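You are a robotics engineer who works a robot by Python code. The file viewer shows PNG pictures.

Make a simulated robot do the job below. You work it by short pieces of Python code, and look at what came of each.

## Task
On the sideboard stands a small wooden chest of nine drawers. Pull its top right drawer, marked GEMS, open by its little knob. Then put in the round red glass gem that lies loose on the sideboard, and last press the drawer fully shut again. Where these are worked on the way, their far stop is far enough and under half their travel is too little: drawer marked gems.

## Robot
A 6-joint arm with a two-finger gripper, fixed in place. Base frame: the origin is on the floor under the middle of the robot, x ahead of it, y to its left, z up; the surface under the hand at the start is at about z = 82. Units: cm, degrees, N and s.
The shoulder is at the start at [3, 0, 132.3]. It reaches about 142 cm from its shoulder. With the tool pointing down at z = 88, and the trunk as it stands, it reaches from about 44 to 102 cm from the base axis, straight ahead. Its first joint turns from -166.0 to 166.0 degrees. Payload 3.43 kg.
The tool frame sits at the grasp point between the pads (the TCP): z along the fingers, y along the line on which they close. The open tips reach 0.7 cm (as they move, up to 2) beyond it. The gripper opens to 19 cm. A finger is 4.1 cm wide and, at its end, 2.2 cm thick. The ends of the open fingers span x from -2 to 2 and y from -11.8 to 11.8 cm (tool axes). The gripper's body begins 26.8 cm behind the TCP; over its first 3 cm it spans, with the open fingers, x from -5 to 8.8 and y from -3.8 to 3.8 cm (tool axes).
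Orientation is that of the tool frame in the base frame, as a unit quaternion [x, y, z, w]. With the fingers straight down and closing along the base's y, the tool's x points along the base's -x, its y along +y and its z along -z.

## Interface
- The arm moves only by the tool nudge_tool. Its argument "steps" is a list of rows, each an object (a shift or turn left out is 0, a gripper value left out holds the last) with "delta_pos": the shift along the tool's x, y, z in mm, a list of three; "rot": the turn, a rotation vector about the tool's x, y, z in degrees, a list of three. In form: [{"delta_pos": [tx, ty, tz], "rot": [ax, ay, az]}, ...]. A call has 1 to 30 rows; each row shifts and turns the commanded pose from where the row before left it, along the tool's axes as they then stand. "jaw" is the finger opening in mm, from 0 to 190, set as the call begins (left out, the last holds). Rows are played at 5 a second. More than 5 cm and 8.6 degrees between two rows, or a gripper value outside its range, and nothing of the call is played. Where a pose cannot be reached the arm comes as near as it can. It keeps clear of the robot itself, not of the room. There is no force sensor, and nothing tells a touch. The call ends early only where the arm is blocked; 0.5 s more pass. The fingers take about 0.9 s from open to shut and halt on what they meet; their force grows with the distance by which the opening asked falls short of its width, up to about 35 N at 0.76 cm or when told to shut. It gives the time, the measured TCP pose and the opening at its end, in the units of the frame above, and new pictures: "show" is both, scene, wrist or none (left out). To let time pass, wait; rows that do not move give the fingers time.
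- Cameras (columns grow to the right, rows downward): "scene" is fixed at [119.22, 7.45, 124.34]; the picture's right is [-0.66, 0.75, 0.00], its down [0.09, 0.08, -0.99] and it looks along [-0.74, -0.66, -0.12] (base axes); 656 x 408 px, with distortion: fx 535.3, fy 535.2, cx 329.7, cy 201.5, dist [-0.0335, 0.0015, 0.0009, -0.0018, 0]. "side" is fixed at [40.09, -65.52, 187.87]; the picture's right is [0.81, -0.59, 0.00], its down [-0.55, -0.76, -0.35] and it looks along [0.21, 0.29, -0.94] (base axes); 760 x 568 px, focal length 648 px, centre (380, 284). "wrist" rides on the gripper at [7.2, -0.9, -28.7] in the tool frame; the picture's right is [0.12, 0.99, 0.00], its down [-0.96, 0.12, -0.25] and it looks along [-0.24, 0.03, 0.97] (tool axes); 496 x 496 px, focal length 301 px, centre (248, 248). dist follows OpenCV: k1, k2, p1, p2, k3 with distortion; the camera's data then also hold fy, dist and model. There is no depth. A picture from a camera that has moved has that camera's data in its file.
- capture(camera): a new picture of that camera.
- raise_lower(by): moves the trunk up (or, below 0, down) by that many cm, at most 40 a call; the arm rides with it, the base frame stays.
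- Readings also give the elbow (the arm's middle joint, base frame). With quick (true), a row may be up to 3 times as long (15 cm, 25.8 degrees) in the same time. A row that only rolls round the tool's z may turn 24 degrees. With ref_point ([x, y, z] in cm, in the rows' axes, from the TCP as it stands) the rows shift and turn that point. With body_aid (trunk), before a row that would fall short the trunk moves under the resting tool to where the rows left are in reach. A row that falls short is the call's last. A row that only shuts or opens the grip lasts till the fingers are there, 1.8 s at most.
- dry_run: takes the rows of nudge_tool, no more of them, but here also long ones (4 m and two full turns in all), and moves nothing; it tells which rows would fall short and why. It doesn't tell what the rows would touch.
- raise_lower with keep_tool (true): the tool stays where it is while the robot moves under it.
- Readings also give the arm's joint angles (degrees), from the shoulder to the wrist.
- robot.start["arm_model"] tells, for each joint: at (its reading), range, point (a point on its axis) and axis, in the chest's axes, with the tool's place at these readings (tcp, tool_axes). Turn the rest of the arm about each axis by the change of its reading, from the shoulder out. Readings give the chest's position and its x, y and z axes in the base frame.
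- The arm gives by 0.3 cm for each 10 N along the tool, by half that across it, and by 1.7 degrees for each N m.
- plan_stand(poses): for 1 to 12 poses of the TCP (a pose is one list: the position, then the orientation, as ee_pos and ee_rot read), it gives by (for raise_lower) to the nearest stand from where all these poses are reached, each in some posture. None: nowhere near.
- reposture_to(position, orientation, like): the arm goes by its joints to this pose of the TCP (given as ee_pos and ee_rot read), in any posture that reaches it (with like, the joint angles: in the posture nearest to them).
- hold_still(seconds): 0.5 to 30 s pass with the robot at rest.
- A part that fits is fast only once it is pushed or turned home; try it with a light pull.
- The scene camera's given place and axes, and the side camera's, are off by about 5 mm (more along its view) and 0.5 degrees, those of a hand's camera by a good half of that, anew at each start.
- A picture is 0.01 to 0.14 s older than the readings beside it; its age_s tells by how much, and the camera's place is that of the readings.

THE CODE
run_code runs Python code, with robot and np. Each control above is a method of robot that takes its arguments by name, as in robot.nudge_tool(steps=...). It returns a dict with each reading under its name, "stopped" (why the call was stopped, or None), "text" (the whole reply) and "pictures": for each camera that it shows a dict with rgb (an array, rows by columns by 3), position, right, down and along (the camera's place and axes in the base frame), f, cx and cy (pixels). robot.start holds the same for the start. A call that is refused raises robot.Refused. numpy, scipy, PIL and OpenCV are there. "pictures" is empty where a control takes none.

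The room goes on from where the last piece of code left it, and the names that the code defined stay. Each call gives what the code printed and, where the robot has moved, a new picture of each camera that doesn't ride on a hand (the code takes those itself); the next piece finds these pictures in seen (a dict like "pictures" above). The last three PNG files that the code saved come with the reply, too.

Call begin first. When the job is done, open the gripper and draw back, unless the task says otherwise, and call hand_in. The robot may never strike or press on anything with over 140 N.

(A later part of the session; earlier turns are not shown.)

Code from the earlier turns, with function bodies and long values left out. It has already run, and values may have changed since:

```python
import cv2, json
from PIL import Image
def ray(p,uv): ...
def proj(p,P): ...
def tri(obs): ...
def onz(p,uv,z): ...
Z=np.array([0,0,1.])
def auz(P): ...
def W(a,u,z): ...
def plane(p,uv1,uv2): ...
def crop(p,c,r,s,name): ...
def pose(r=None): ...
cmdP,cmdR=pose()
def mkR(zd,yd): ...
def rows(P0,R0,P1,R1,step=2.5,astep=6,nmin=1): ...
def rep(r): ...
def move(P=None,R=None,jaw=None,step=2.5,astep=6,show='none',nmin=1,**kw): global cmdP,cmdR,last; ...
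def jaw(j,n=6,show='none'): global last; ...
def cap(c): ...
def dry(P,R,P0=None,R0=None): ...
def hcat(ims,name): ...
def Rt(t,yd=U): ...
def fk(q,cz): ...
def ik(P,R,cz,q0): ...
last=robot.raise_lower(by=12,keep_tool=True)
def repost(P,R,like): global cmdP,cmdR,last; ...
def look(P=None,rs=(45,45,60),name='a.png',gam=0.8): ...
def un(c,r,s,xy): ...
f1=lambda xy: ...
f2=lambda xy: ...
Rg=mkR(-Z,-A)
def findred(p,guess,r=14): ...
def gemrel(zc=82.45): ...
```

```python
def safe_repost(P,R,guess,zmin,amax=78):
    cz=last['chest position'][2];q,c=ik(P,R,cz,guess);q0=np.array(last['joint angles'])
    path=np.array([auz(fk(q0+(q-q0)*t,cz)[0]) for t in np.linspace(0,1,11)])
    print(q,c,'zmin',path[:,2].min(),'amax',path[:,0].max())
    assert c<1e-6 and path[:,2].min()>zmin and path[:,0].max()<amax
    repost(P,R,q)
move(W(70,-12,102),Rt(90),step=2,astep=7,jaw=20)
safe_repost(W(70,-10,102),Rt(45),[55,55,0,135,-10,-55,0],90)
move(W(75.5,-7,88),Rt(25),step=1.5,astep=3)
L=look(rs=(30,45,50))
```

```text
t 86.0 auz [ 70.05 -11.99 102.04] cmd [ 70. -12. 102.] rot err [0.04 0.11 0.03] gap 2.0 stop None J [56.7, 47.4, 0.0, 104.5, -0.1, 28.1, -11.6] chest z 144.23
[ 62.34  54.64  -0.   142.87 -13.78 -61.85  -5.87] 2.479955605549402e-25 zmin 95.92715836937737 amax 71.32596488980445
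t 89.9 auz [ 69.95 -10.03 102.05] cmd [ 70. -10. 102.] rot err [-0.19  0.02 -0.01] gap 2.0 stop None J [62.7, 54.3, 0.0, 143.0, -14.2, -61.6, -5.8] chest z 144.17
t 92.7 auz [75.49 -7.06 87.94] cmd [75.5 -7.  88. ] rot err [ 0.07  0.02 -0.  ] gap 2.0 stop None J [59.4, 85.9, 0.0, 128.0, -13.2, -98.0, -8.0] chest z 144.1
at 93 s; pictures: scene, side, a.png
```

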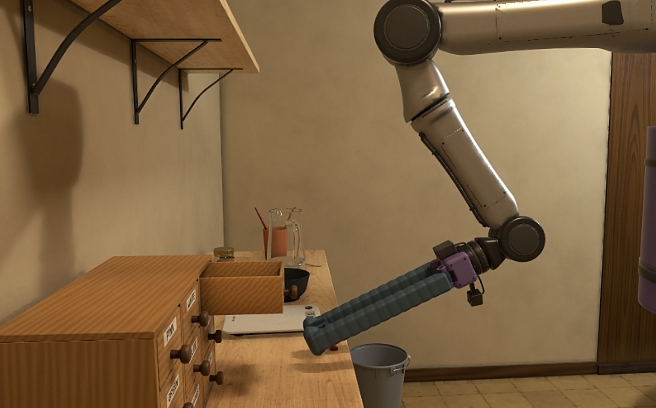

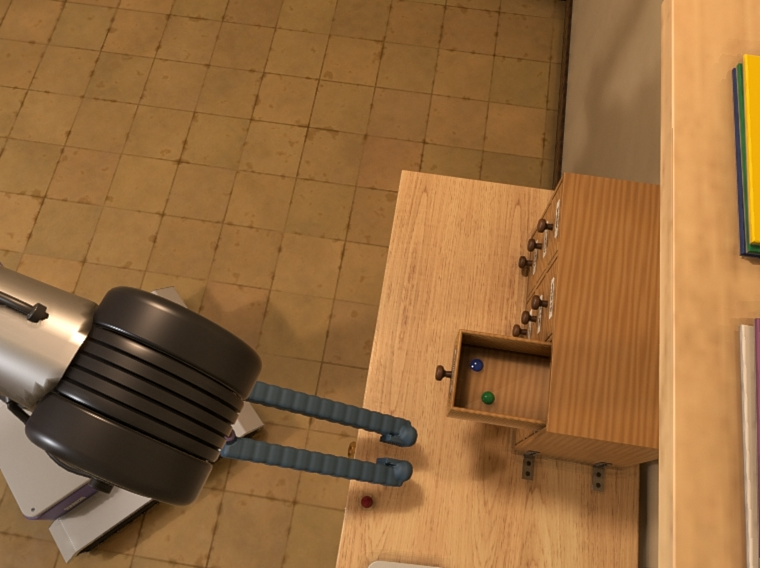

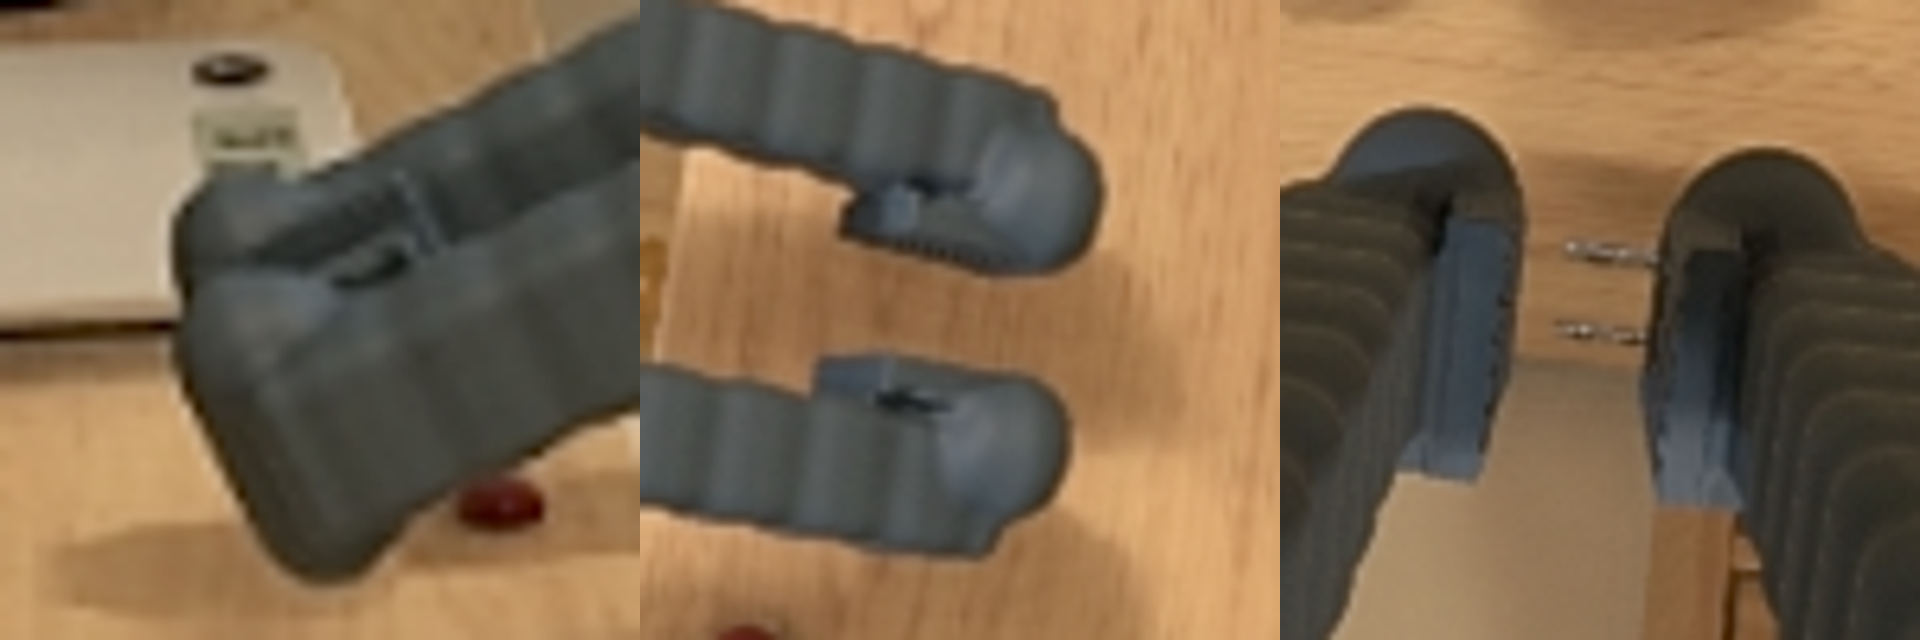

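```python
def track(ref,cur,c,r=(18,10),s=8,sr=8):
    x,y=int(c[0]),int(c[1])
    g=lambda p:cv2.cvtColor(p['rgb'],cv2.COLOR_RGB2GRAY).astype(np.float32)
    T=cv2.resize(g(ref)[y-r[1]:y+r[1],x-r[0]:x+r[0]],None,fx=s,fy=s,interpolation=cv2.INTER_CUBIC)
    I=cv2.resize(g(cur)[y-r[1]-sr:y+r[1]+sr,x-r[0]-sr:x+r[0]+sr],None,fx=s,fy=s,interpolation=cv2.INTER_CUBIC)
    T=np.minimum(T,90);I=np.minimum(I,90)
    m=cv2.matchTemplate(I,T,cv2.TM_CCOEFF_NORMED);_,v,_,l=cv2.minMaxLoc(m)
    return np.array(l)/s-sr
import io,contextlib
def quiet(f,*a,**k):
    with contextlib.redirect_stdout(io.StringIO()): return f(*a,**k)
def probe(a,u,z0,z1,R,dz=0.2,lim=0.4):
    quiet(move,W(a,u,z0),R,step=0.6)
    ref=cap('scene');c=proj(ref,pose()[0]);k=np.linalg.norm(proj(ref,pose()[0])-proj(ref,pose()[0]+Z))
    print(z0,auz(pose()[0]),fk(last['joint angles'],last['chest position'][2])[0][2])
    for z in np.arange(z0-dz,z1,-dz):
        quiet(move,W(a,u,z),R,step=0.2,nmin=3)
        d=track(ref,cap('scene'),c,r=(16,18),sr=12)/k
        print('cmd %.2f read %.2f fk %.2f img %.2f dx %.2f'%(z,pose()[0][2],fk(last['joint angles'],last['chest position'][2])[0][2],z0-d[1],d[0]),np.degrees((cmdR.inv()*pose()[1]).as_rotvec()))
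        if last['stopped'] or z0-d[1]-z>lim: break
probe(75.5,-7,85.5,83.6,Rt(25))
L=look(rs=(30,45,50))
```

```text
85.5 [75.51 -7.05 85.57] 85.6693661709824
cmd 85.30 read 85.28 fk 85.60 img 85.45 dx -0.10 [ 0.08  0.16 -0.06]
cmd 85.10 read 85.17 fk 85.27 img 85.18 dx -0.12 [ 0.08  0.16 -0.06]
cmd 84.90 read 84.86 fk 85.02 img 84.91 dx -0.15 [ 0.08  0.16 -0.06]
cmd 84.70 read 84.82 fk 84.96 img 84.74 dx -0.15 [ 0.08  0.16 -0.06]
cmd 84.50 read 84.61 fk 84.73 img 84.59 dx -0.12 [ 0.08  0.16 -0.06]
cmd 84.30 read 84.60 fk 84.83 img 84.57 dx -0.12 [ 0.03 -0.07  0.02]
cmd 84.10 read 84.59 fk 84.73 img 84.57 dx -0.12 [ 0.03 -0.07  0.02]
at 99 s; pictures: scene, side, a.png
```

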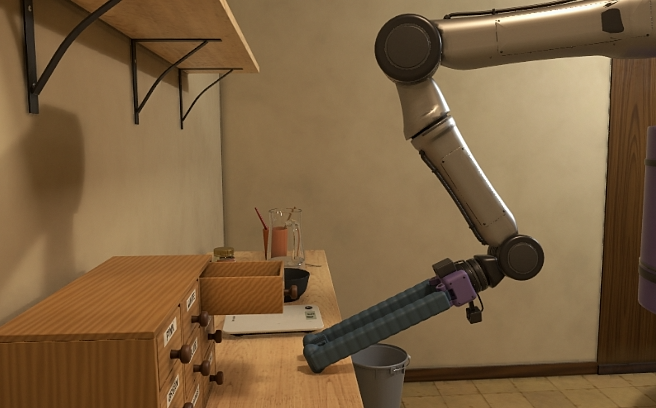

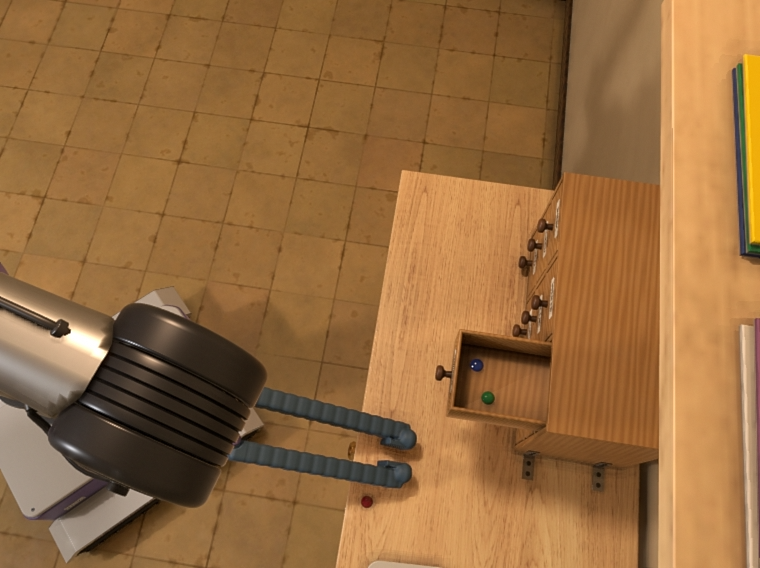

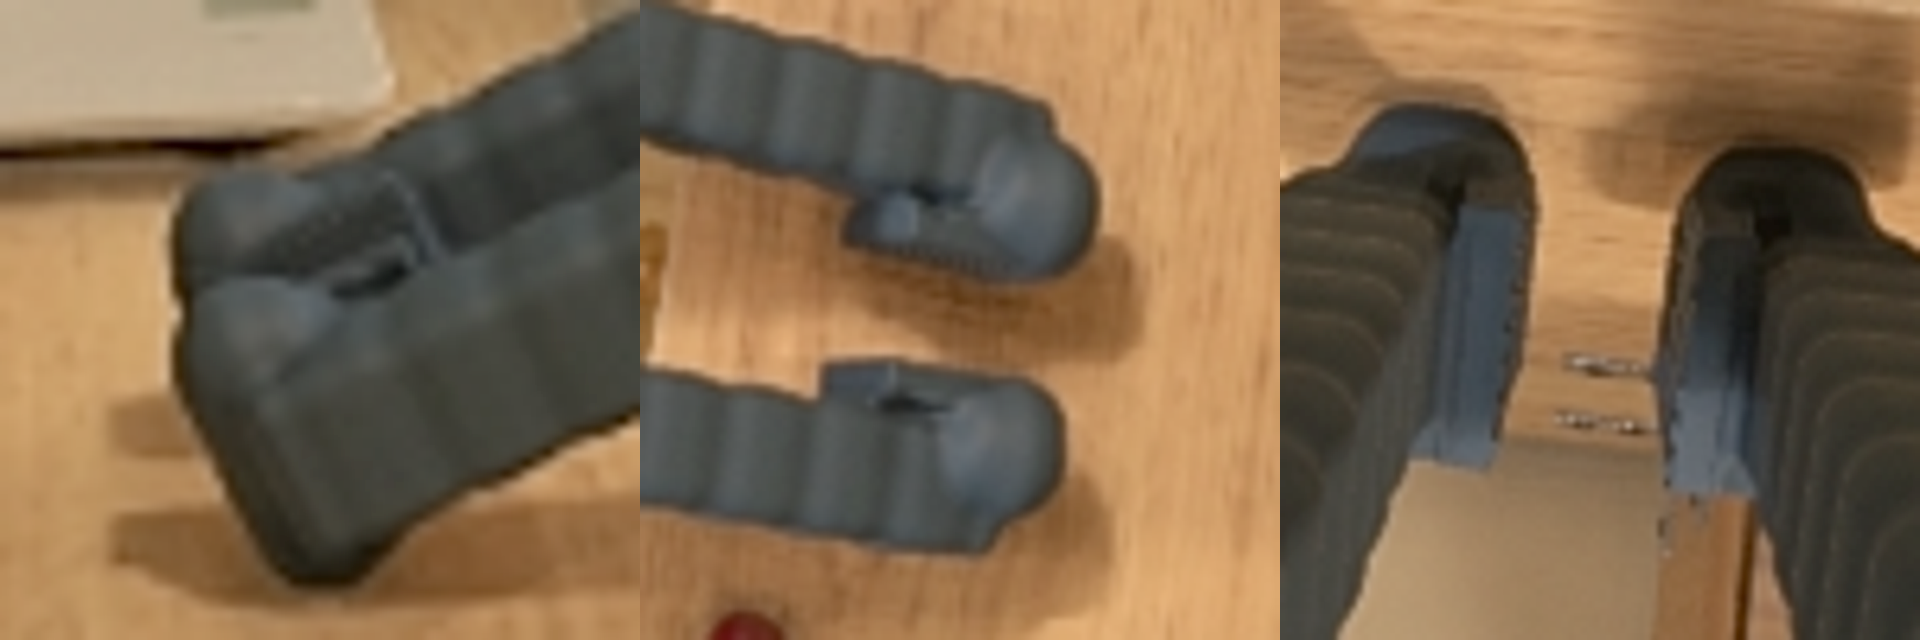

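```python
ims=[]
for t in (10,45):
    quiet(move,W(75.5,-7,86.5),None,step=0.8)
    quiet(move,W(75.5,-7,86.5),Rt(t),astep=3)
    print('t',t,last['joint angles'])
    probe(75.5,-7,85.3,83.6,Rt(t))
    v=cap('wrist');s_=cap('scene')
    ims.append(crop(v,proj(v,pose()[0]),50,5,None));ims.append(crop(s_,proj(s_,pose()[0]),25,10,None))
quiet(move,W(75.5,-7,86.5),None,step=0.8)
hcat([Image.fromarray((255*(np.array(I)/255.)**.7).astype(np.uint8)) for I in ims],'a.png')
```

```text
t 10 [60.8, 98.9, 0.0, 117.4, -17.3, -115.0, -10.4]
85.3 [75.51 -7.05 85.32] 85.52441041312109
cmd 85.10 read 84.96 fk 85.23 img 85.23 dx 0.02 [-0.08 -0.09 -0.25]
cmd 84.90 read 84.98 fk 85.12 img 85.00 dx 0.02 [-0.08 -0.09 -0.25]
cmd 84.70 read 84.73 fk 84.87 img 84.76 dx 0.05 [ 0.03  0.02 -0.2 ]
cmd 84.50 read 84.52 fk 84.71 img 84.59 dx 0.07 [ 0.07 -0.24 -0.17]
cmd 84.30 read 84.51 fk 84.67 img 84.59 dx 0.07 [-0.08 -0.24 -0.19]
cmd 84.10 read 84.50 fk 84.64 img 84.56 dx 0.07 [-0.09 -0.39 -0.13]
t 45 [56.7, 71.8, 0.0, 128.4, -9.1, -64.9, -4.6]
85.3 [75.64 -6.99 85.21] 85.45540787398485
cmd 85.10 read 84.93 fk 85.09 img 85.20 dx -0.02 [-0.07  0.2  -0.22]
cmd 84.90 read 84.80 fk 84.92 img 85.20 dx -0.02 [-0.07  0.2  -0.22]
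cmd 84.70 read 84.64 fk 84.74 img 84.64 dx 0.05 [-0.07  0.2  -0.22]
cmd 84.50 read 84.62 fk 84.78 img 84.61 dx 0.05 [-0.09  0.06 -0.16]
cmd 84.30 read 84.62 fk 84.75 img 84.61 dx 0.05 [-0.09  0.06 -0.16]
cmd 84.10 read 84.61 fk 84.80 img 84.59 dx 0.07 [ 0.09  0.06 -0.01]
at 119 s; pictures: scene, side, a.png
```

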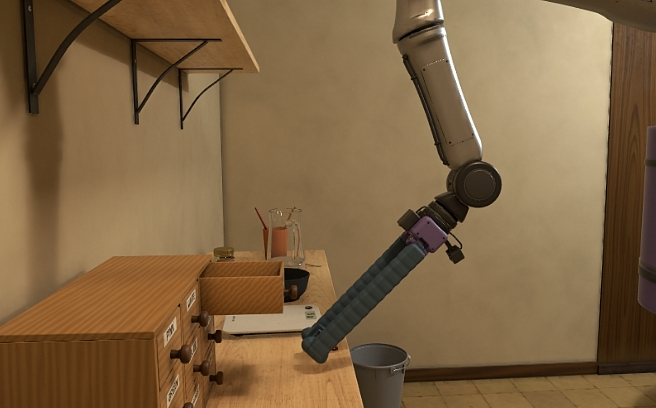

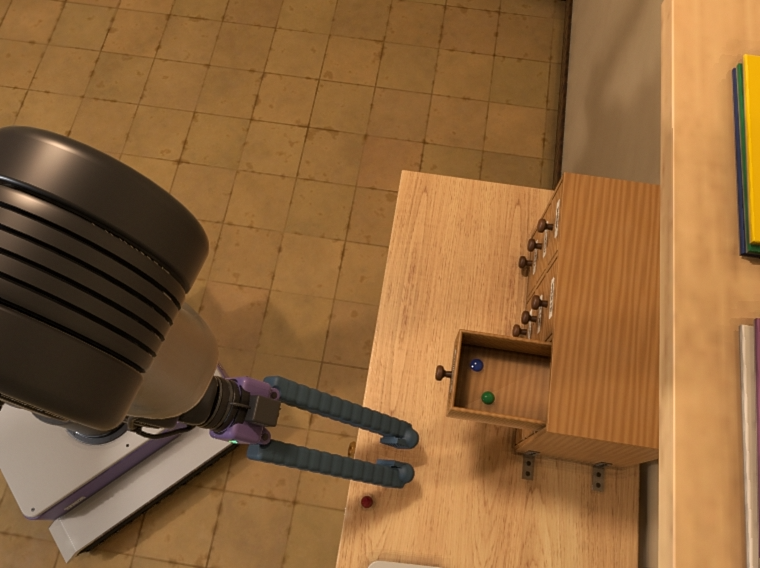

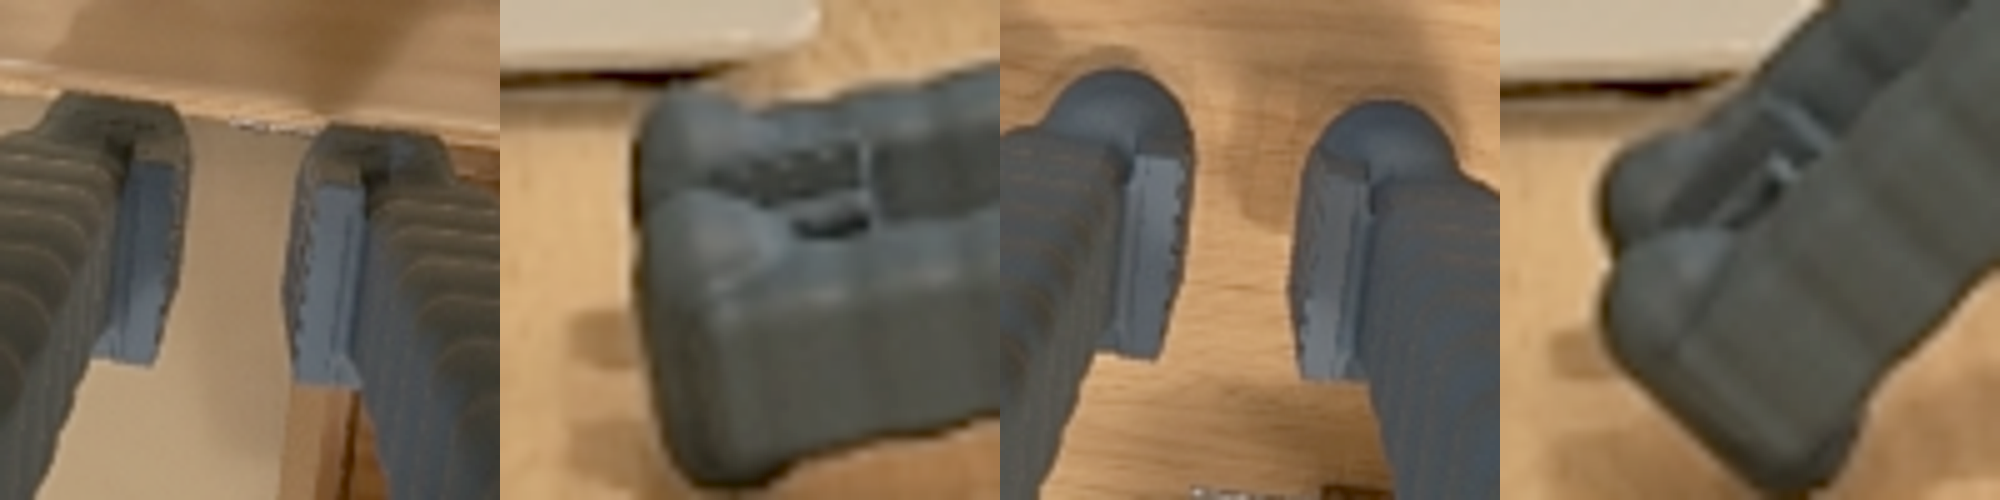

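```python
R10=Rt(10)
move(W(73,-14.5,88),Rt(30),step=1.5,astep=3,jaw=32)
dry(W(72.2,-14.5,86.5),R10)
move(W(72.2,-14.5,86.5),R10,step=1,astep=3)
L=look(W(72,-14.5,83.5),rs=(30,40,50))
```

```text
t 120.5 auz [ 73.11 -14.38  87.85] cmd [ 73.  -14.5  88. ] rot err [0.11 0.27 0.09] gap 3.2 stop None J [70.2, 81.6, 0.0, 129.4, -21.4, -88.4, -12.5] chest z 144.22
every row is in reach
t 122.4 auz [ 72.25 -14.6   86.28] cmd [ 72.2 -14.5  86.5] rot err [0.06 0.02 0.25] gap 3.2 stop None J [74.7, 98.9, 0.0, 117.6, -31.6, -111.6, -18.3] chest z 144.22
at 122 s; pictures: scene, side, a.png
```

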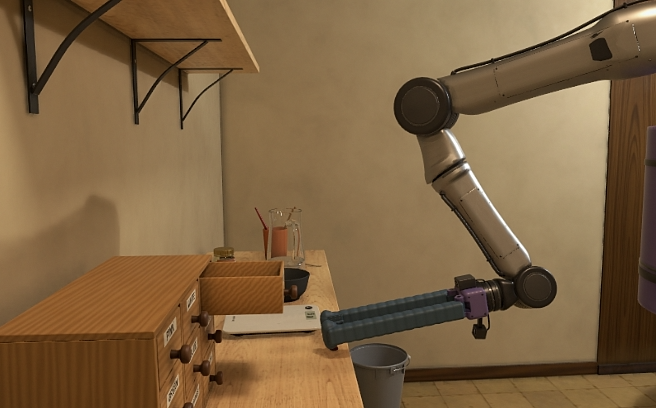

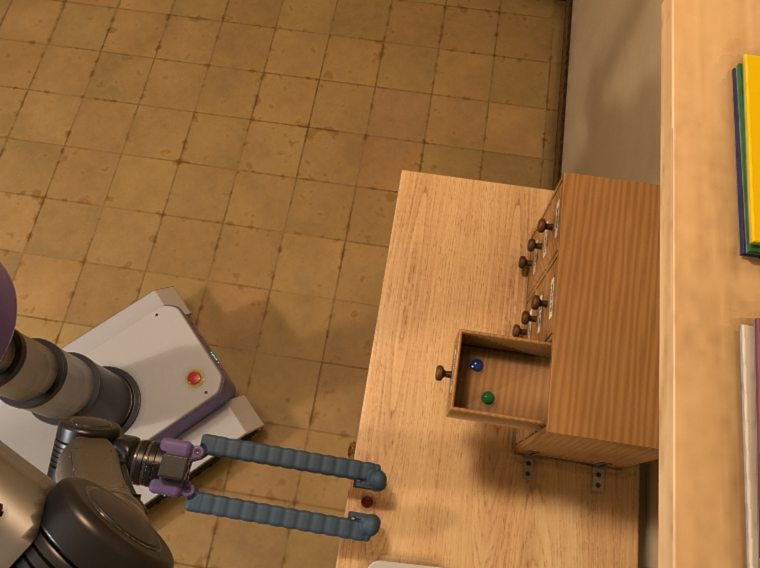

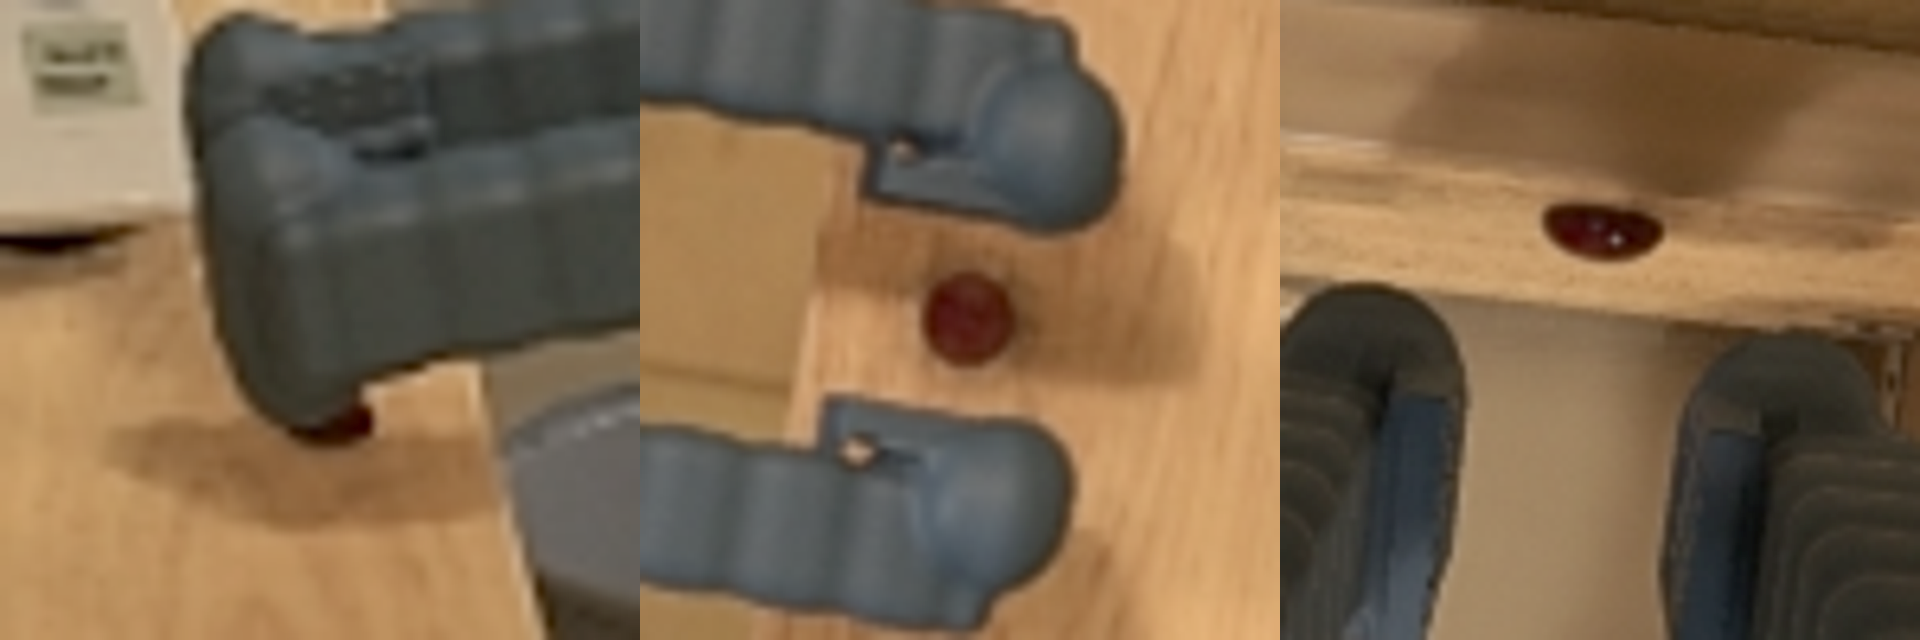

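```python
v0=L['wrist']
move(W(72.2,-14.33,85.2),R10,step=0.5,jaw=26)
move(W(72.2,-14.33,84.6),R10,step=0.15)
v=cap('wrist')
def upright(v,c,r,s):
    M=cv2.getRotationMatrix2D((float(c[0]),float(c[1])),187.0,s);M[:,2]+=np.array([r*s,r*s])-np.array(c)
    return Image.fromarray((255*(cv2.warpAffine(v['rgb'],M,(2*r*s,2*r*s),flags=cv2.INTER_CUBIC)/255.)**.7).astype(np.uint8))
g0=findred(v0,W(71.8,-14.5,82.4),24);print(g0)
hcat([upright(v0,g0[0],20,20),upright(v,proj(v,W(71.8,-14.5,83)),40,10)],'b.png')
L=look(W(72,-14.5,83.5),rs=(30,40,50))
```

```text
t 123.3 auz [ 72.31 -14.28  84.87] cmd [ 72.2  -14.33  85.2 ] rot err [-0.05  0.13  0.28] gap 2.58 stop None J [74.4, 100.2, 0.0, 116.0, -31.3, -111.5, -17.9] chest z 144.21
t 124.5 auz [ 72.29 -14.31  84.6 ] cmd [ 72.2  -14.33  84.6 ] rot err [-0.01 -0.    0.16] gap 2.58 stop None J [74.4, 100.6, 0.0, 115.3, -31.2, -111.2, -17.8] chest z 144.27
(array([252.44, 203.06]), array([ 7.76, 18.15]))
at 125 s; pictures: scene, side, b.png, a.png
```

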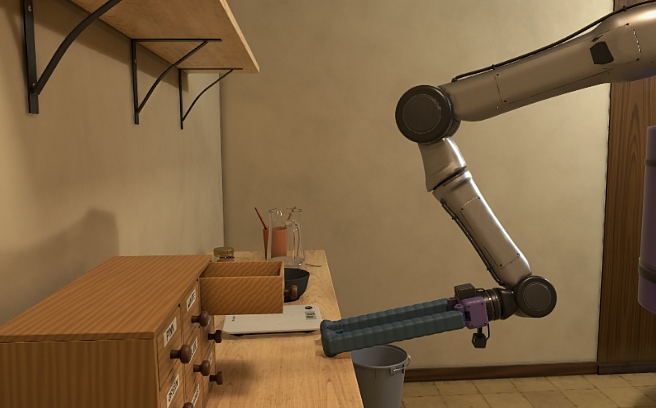

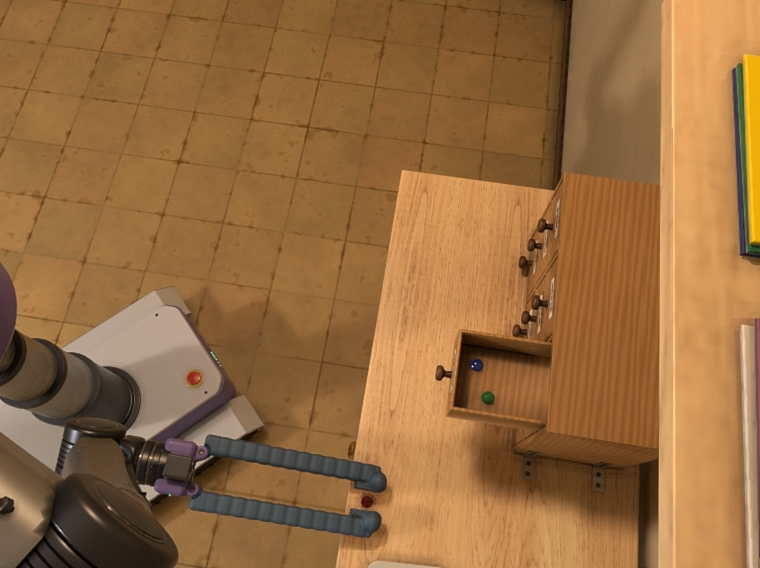

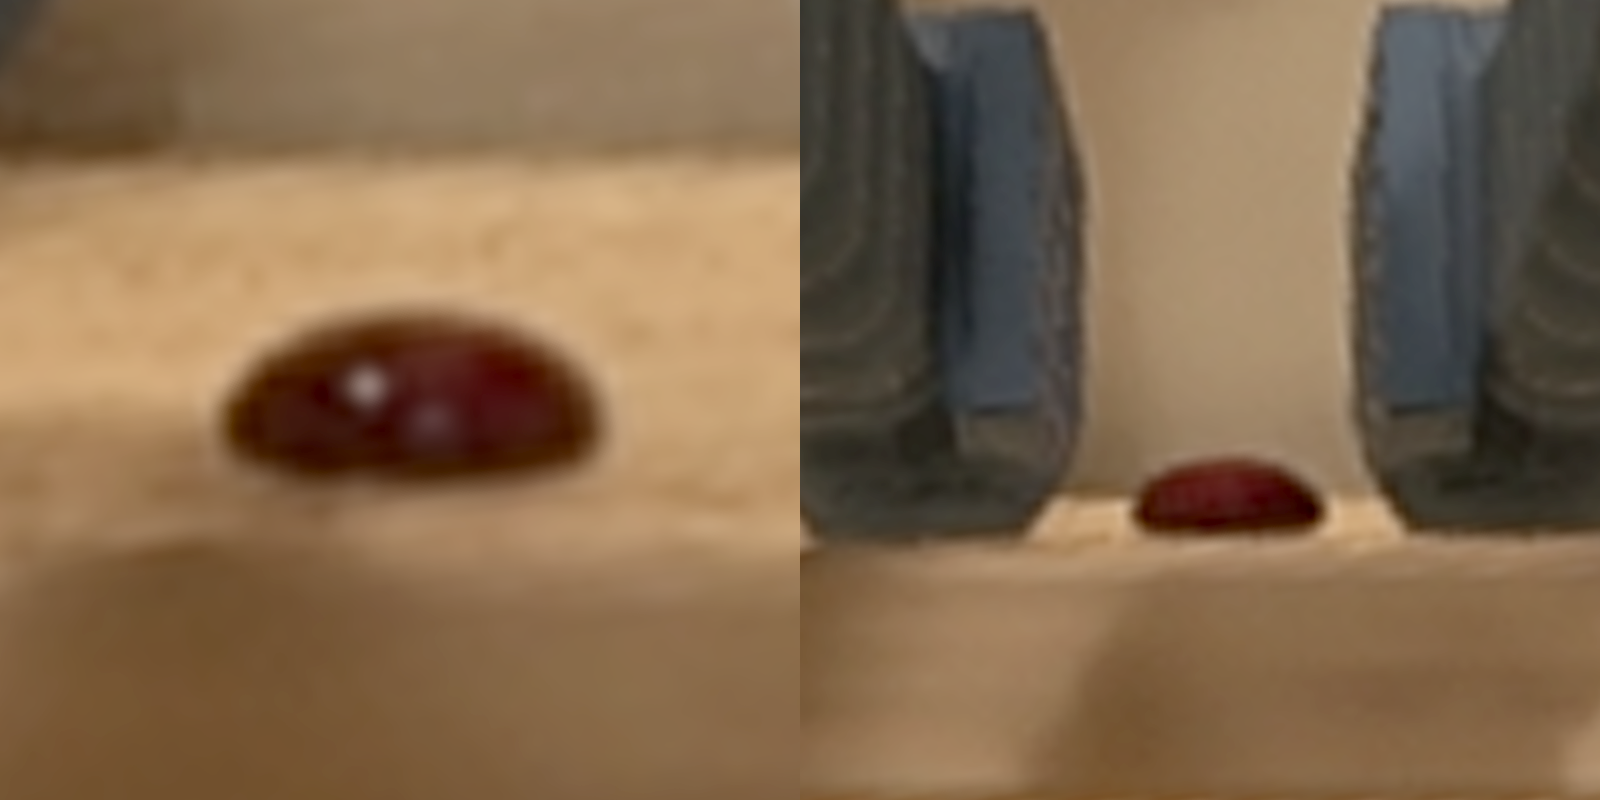

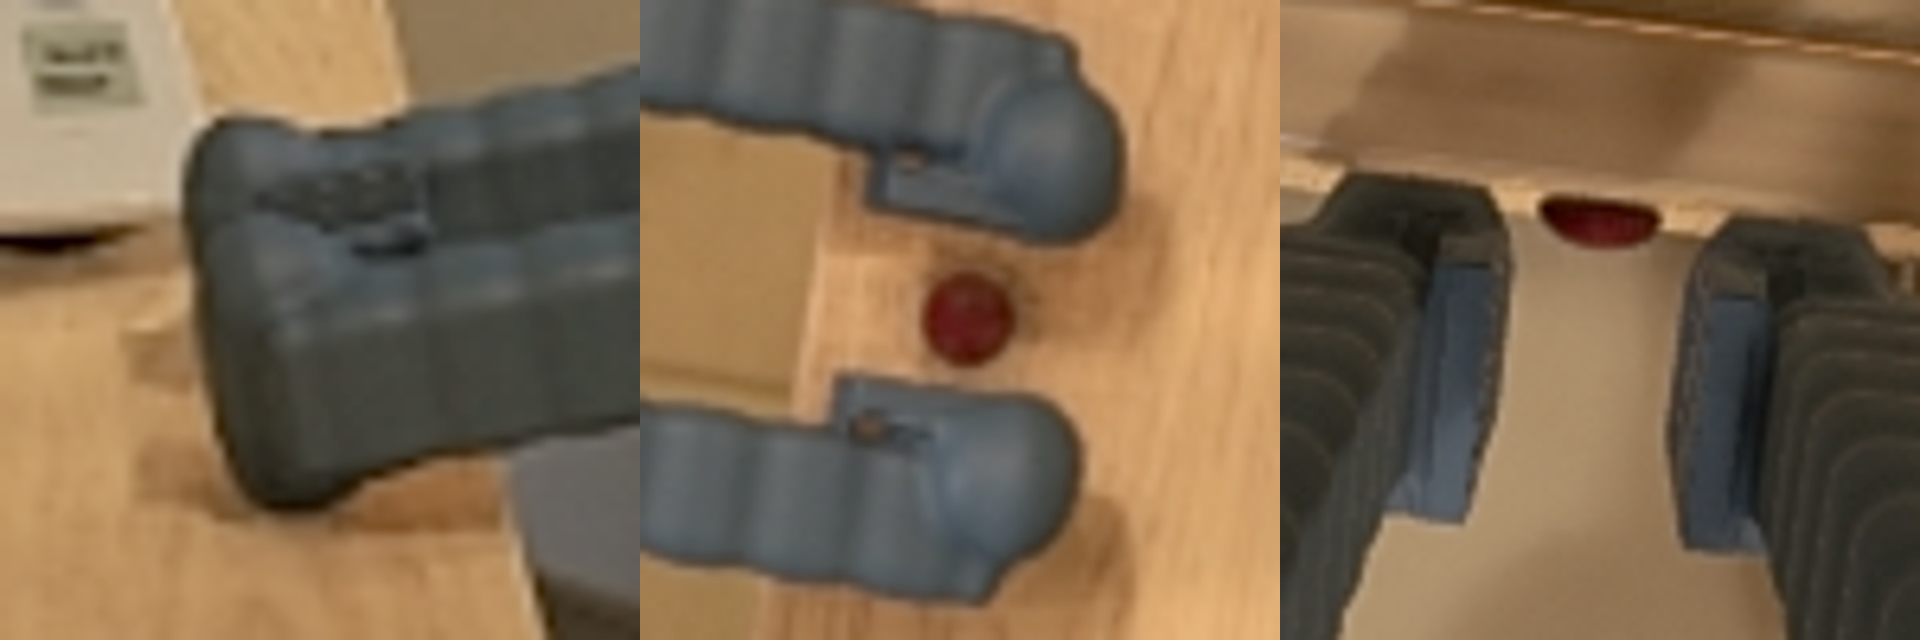

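```python
move(W(72.2,-14.3,84.4),R10,step=0.1)
ims=[]
for j in (17,13.5,10):
    jaw(j,4);v=cap('wrist');ims.append(upright(v,proj(v,W(71.8,-14.5,83)),32,10))
    if last['finger_gap']*10-j>1.5: break
hcat(ims,'b.png')
L=look(W(72,-14.5,83.5),rs=(30,40,50))
```

```text
t 125.2 auz [ 72.29 -14.3   84.58] cmd [ 72.2 -14.3  84.4] rot err [-0.01 -0.    0.16] gap 2.58 stop None J [74.3, 100.7, 0.0, 115.2, -31.1, -111.3, -17.8] chest z 144.27
t 126.8 auz [ 72.28 -14.31  84.57] cmd [ 72.2 -14.3  84.4] rot err [ 0.05 -0.33  0.04] gap 1.67 stop None J [74.5, 101.0, 0.0, 114.9, -31.5, -111.5, -18.1] chest z 144.27
t 128.0 auz [ 72.29 -14.37  84.57] cmd [ 72.2 -14.3  84.4] rot err [-0.03 -0.15  0.04] gap 1.3 stop None J [74.5, 100.8, 0.0, 115.1, -31.3, -111.3, -18.0] chest z 144.27
t 133.8 auz [ 72.29 -14.3   84.58] cmd [ 72.2 -14.3  84.4] rot err [ 0.05 -0.18 -0.02] gap 1.05 stop None J [74.4, 100.9, 0.0, 115.0, -31.3, -111.5, -18.1] chest z 144.27
at 134 s; pictures: scene, side, b.png, a.png
```

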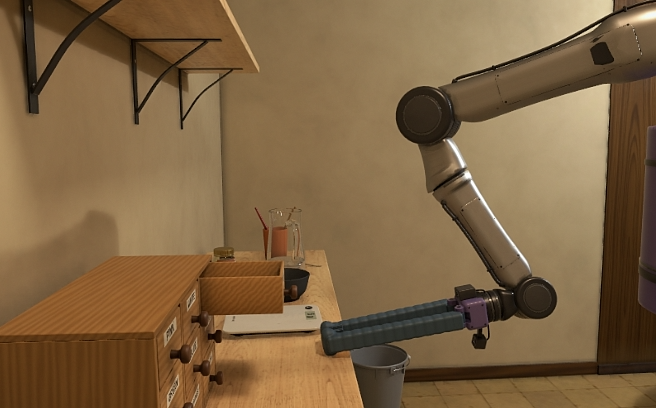

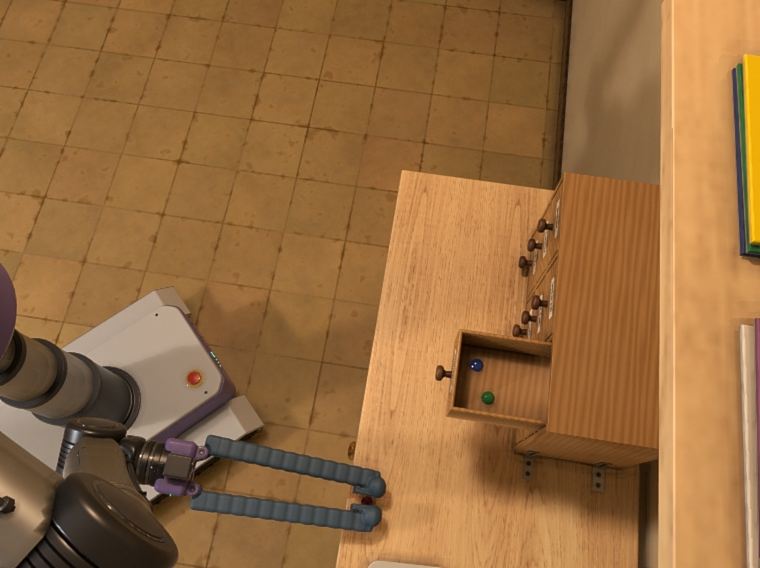

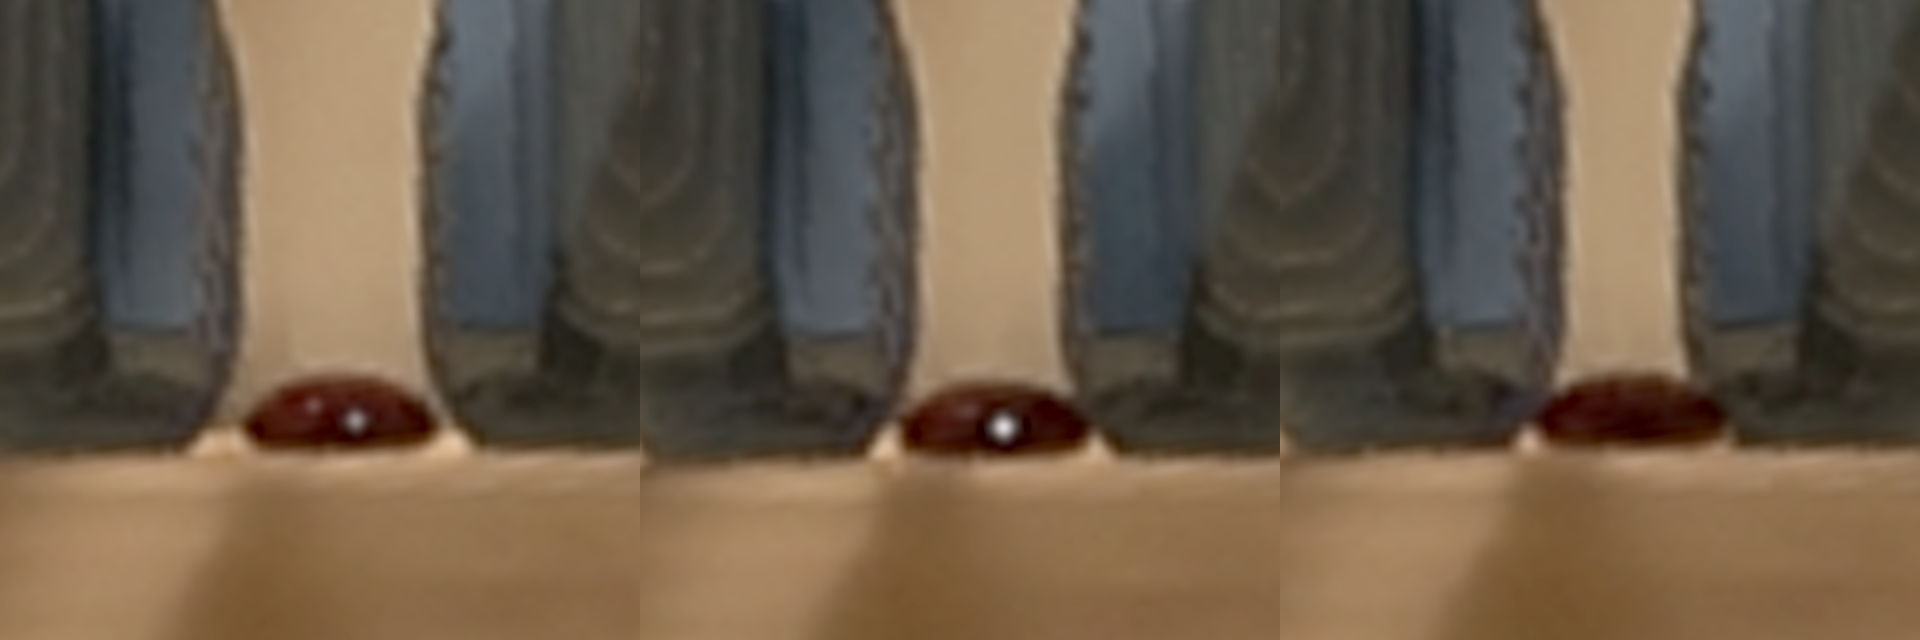

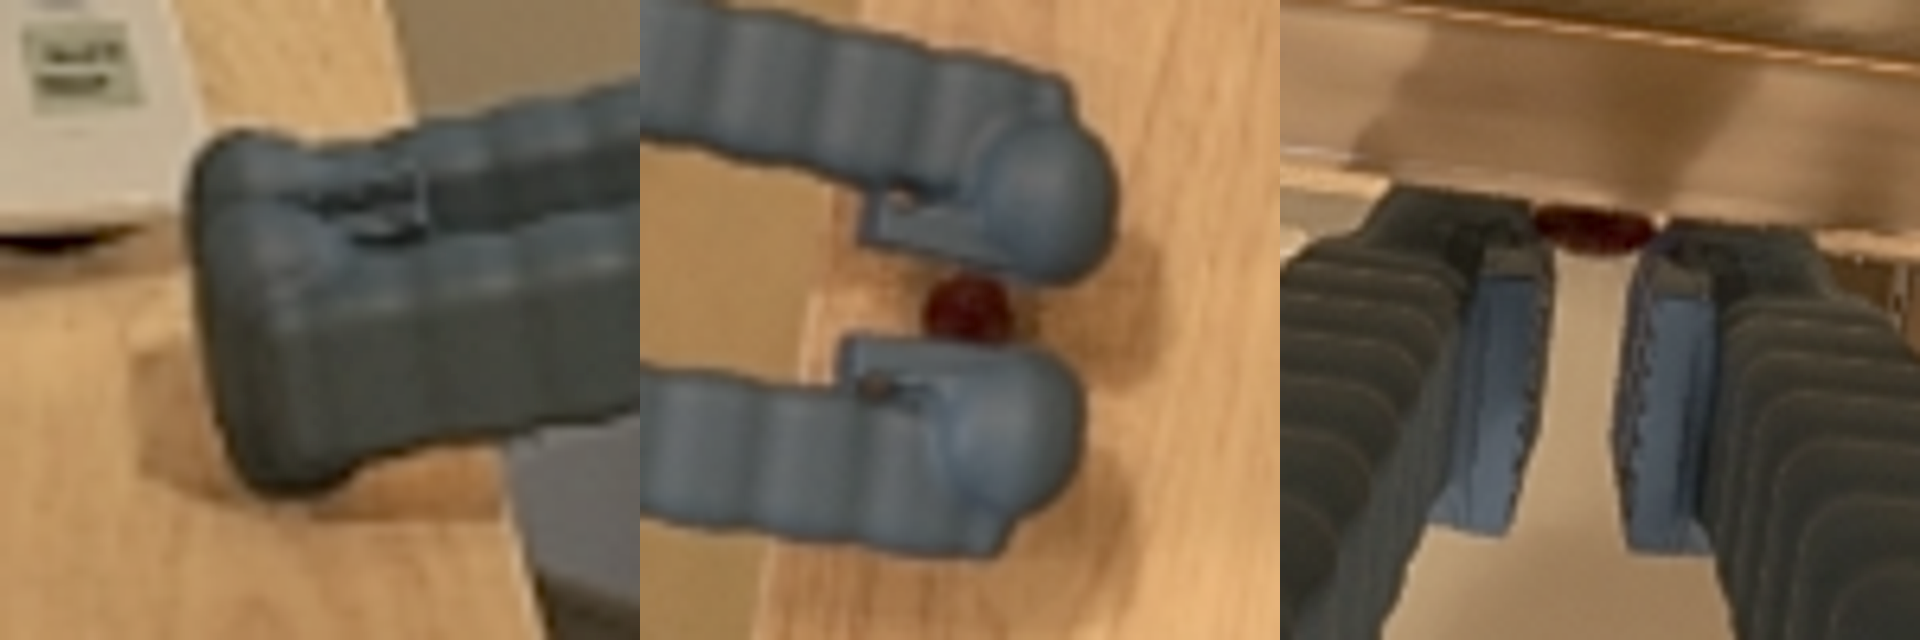

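```python
ims=[]
for z in (84.75,85.1):
    move(W(72.2,-14.3,z),R10,step=0.1)
    v=cap('wrist');ims.append(upright(v,proj(v,W(71.8,-14.5,83)),32,10))
hcat(ims,'b.png')
```

```text
t 134.8 auz [ 72.29 -14.27  84.6 ] cmd [ 72.2  -14.3   84.75] rot err [ 0.16  0.08 -0.03] gap 0.97 stop None J [74.3, 100.7, 0.0, 115.3, -31.2, -111.4, -18.0] chest z 144.26
t 135.6 auz [ 72.28 -14.3   84.85] cmd [ 72.2 -14.3  85.1] rot err [0.26 0.19 0.02] gap 0.97 stop None J [74.3, 100.4, 0.0, 115.7, -31.2, -111.6, -18.1] chest z 144.27
at 136 s; pictures: scene, side, b.png
```

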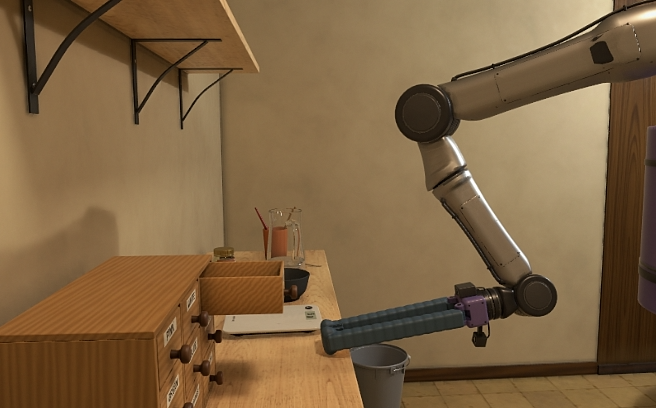

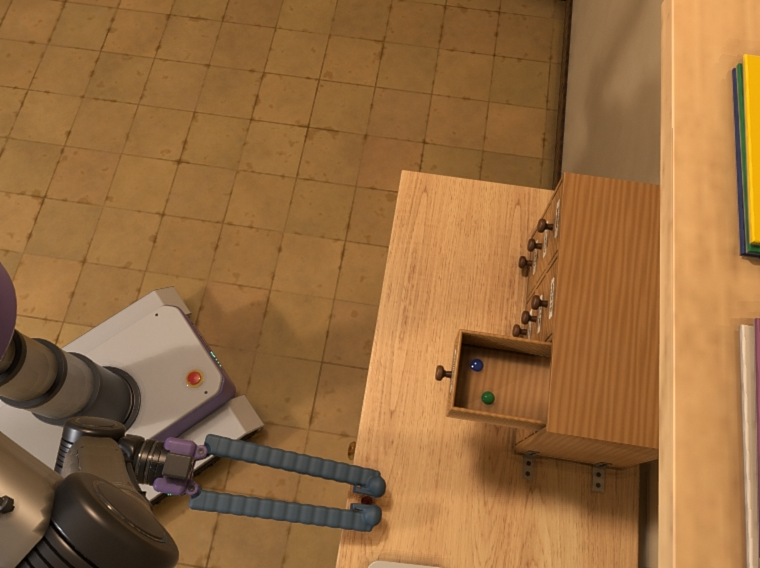

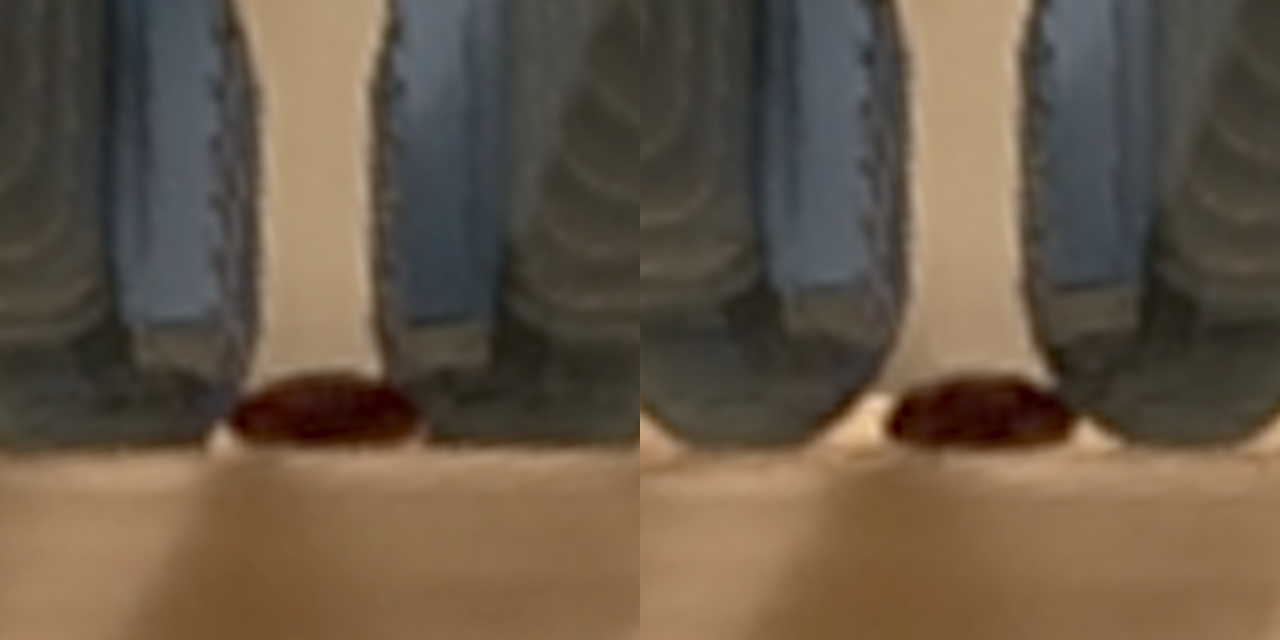

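```python
ims=[]
v=cap('wrist');ims.append(upright(v,proj(v,W(71.8,-14.5,82.7)),16,20))
jaw(30,4)
v=cap('wrist');ims.append(upright(v,proj(v,W(71.8,-14.5,82.7)),16,20))
last=robot.hold_still(seconds=2)
v=cap('wrist');ims.append(upright(v,proj(v,W(71.8,-14.5,82.7)),16,20))
hcat(ims,'b.png')
L=look(W(72,-14.5,83.5),rs=(30,40,50))
print(findred(L['side'],W(71.9,-14.5,81.6)))
```

```text
t 136.8 auz [ 72.12 -14.28  84.96] cmd [ 72.2 -14.3  85.1] rot err [-0.02  0.   -0.02] gap 2.99 stop None J [74.4, 100.4, 0.0, 115.8, -31.3, -111.6, -18.2] chest z 144.27
(array([366.9 , 501.58]), array([11.02, 11.19]))
at 139 s; pictures: scene, side, b.png, a.png
```

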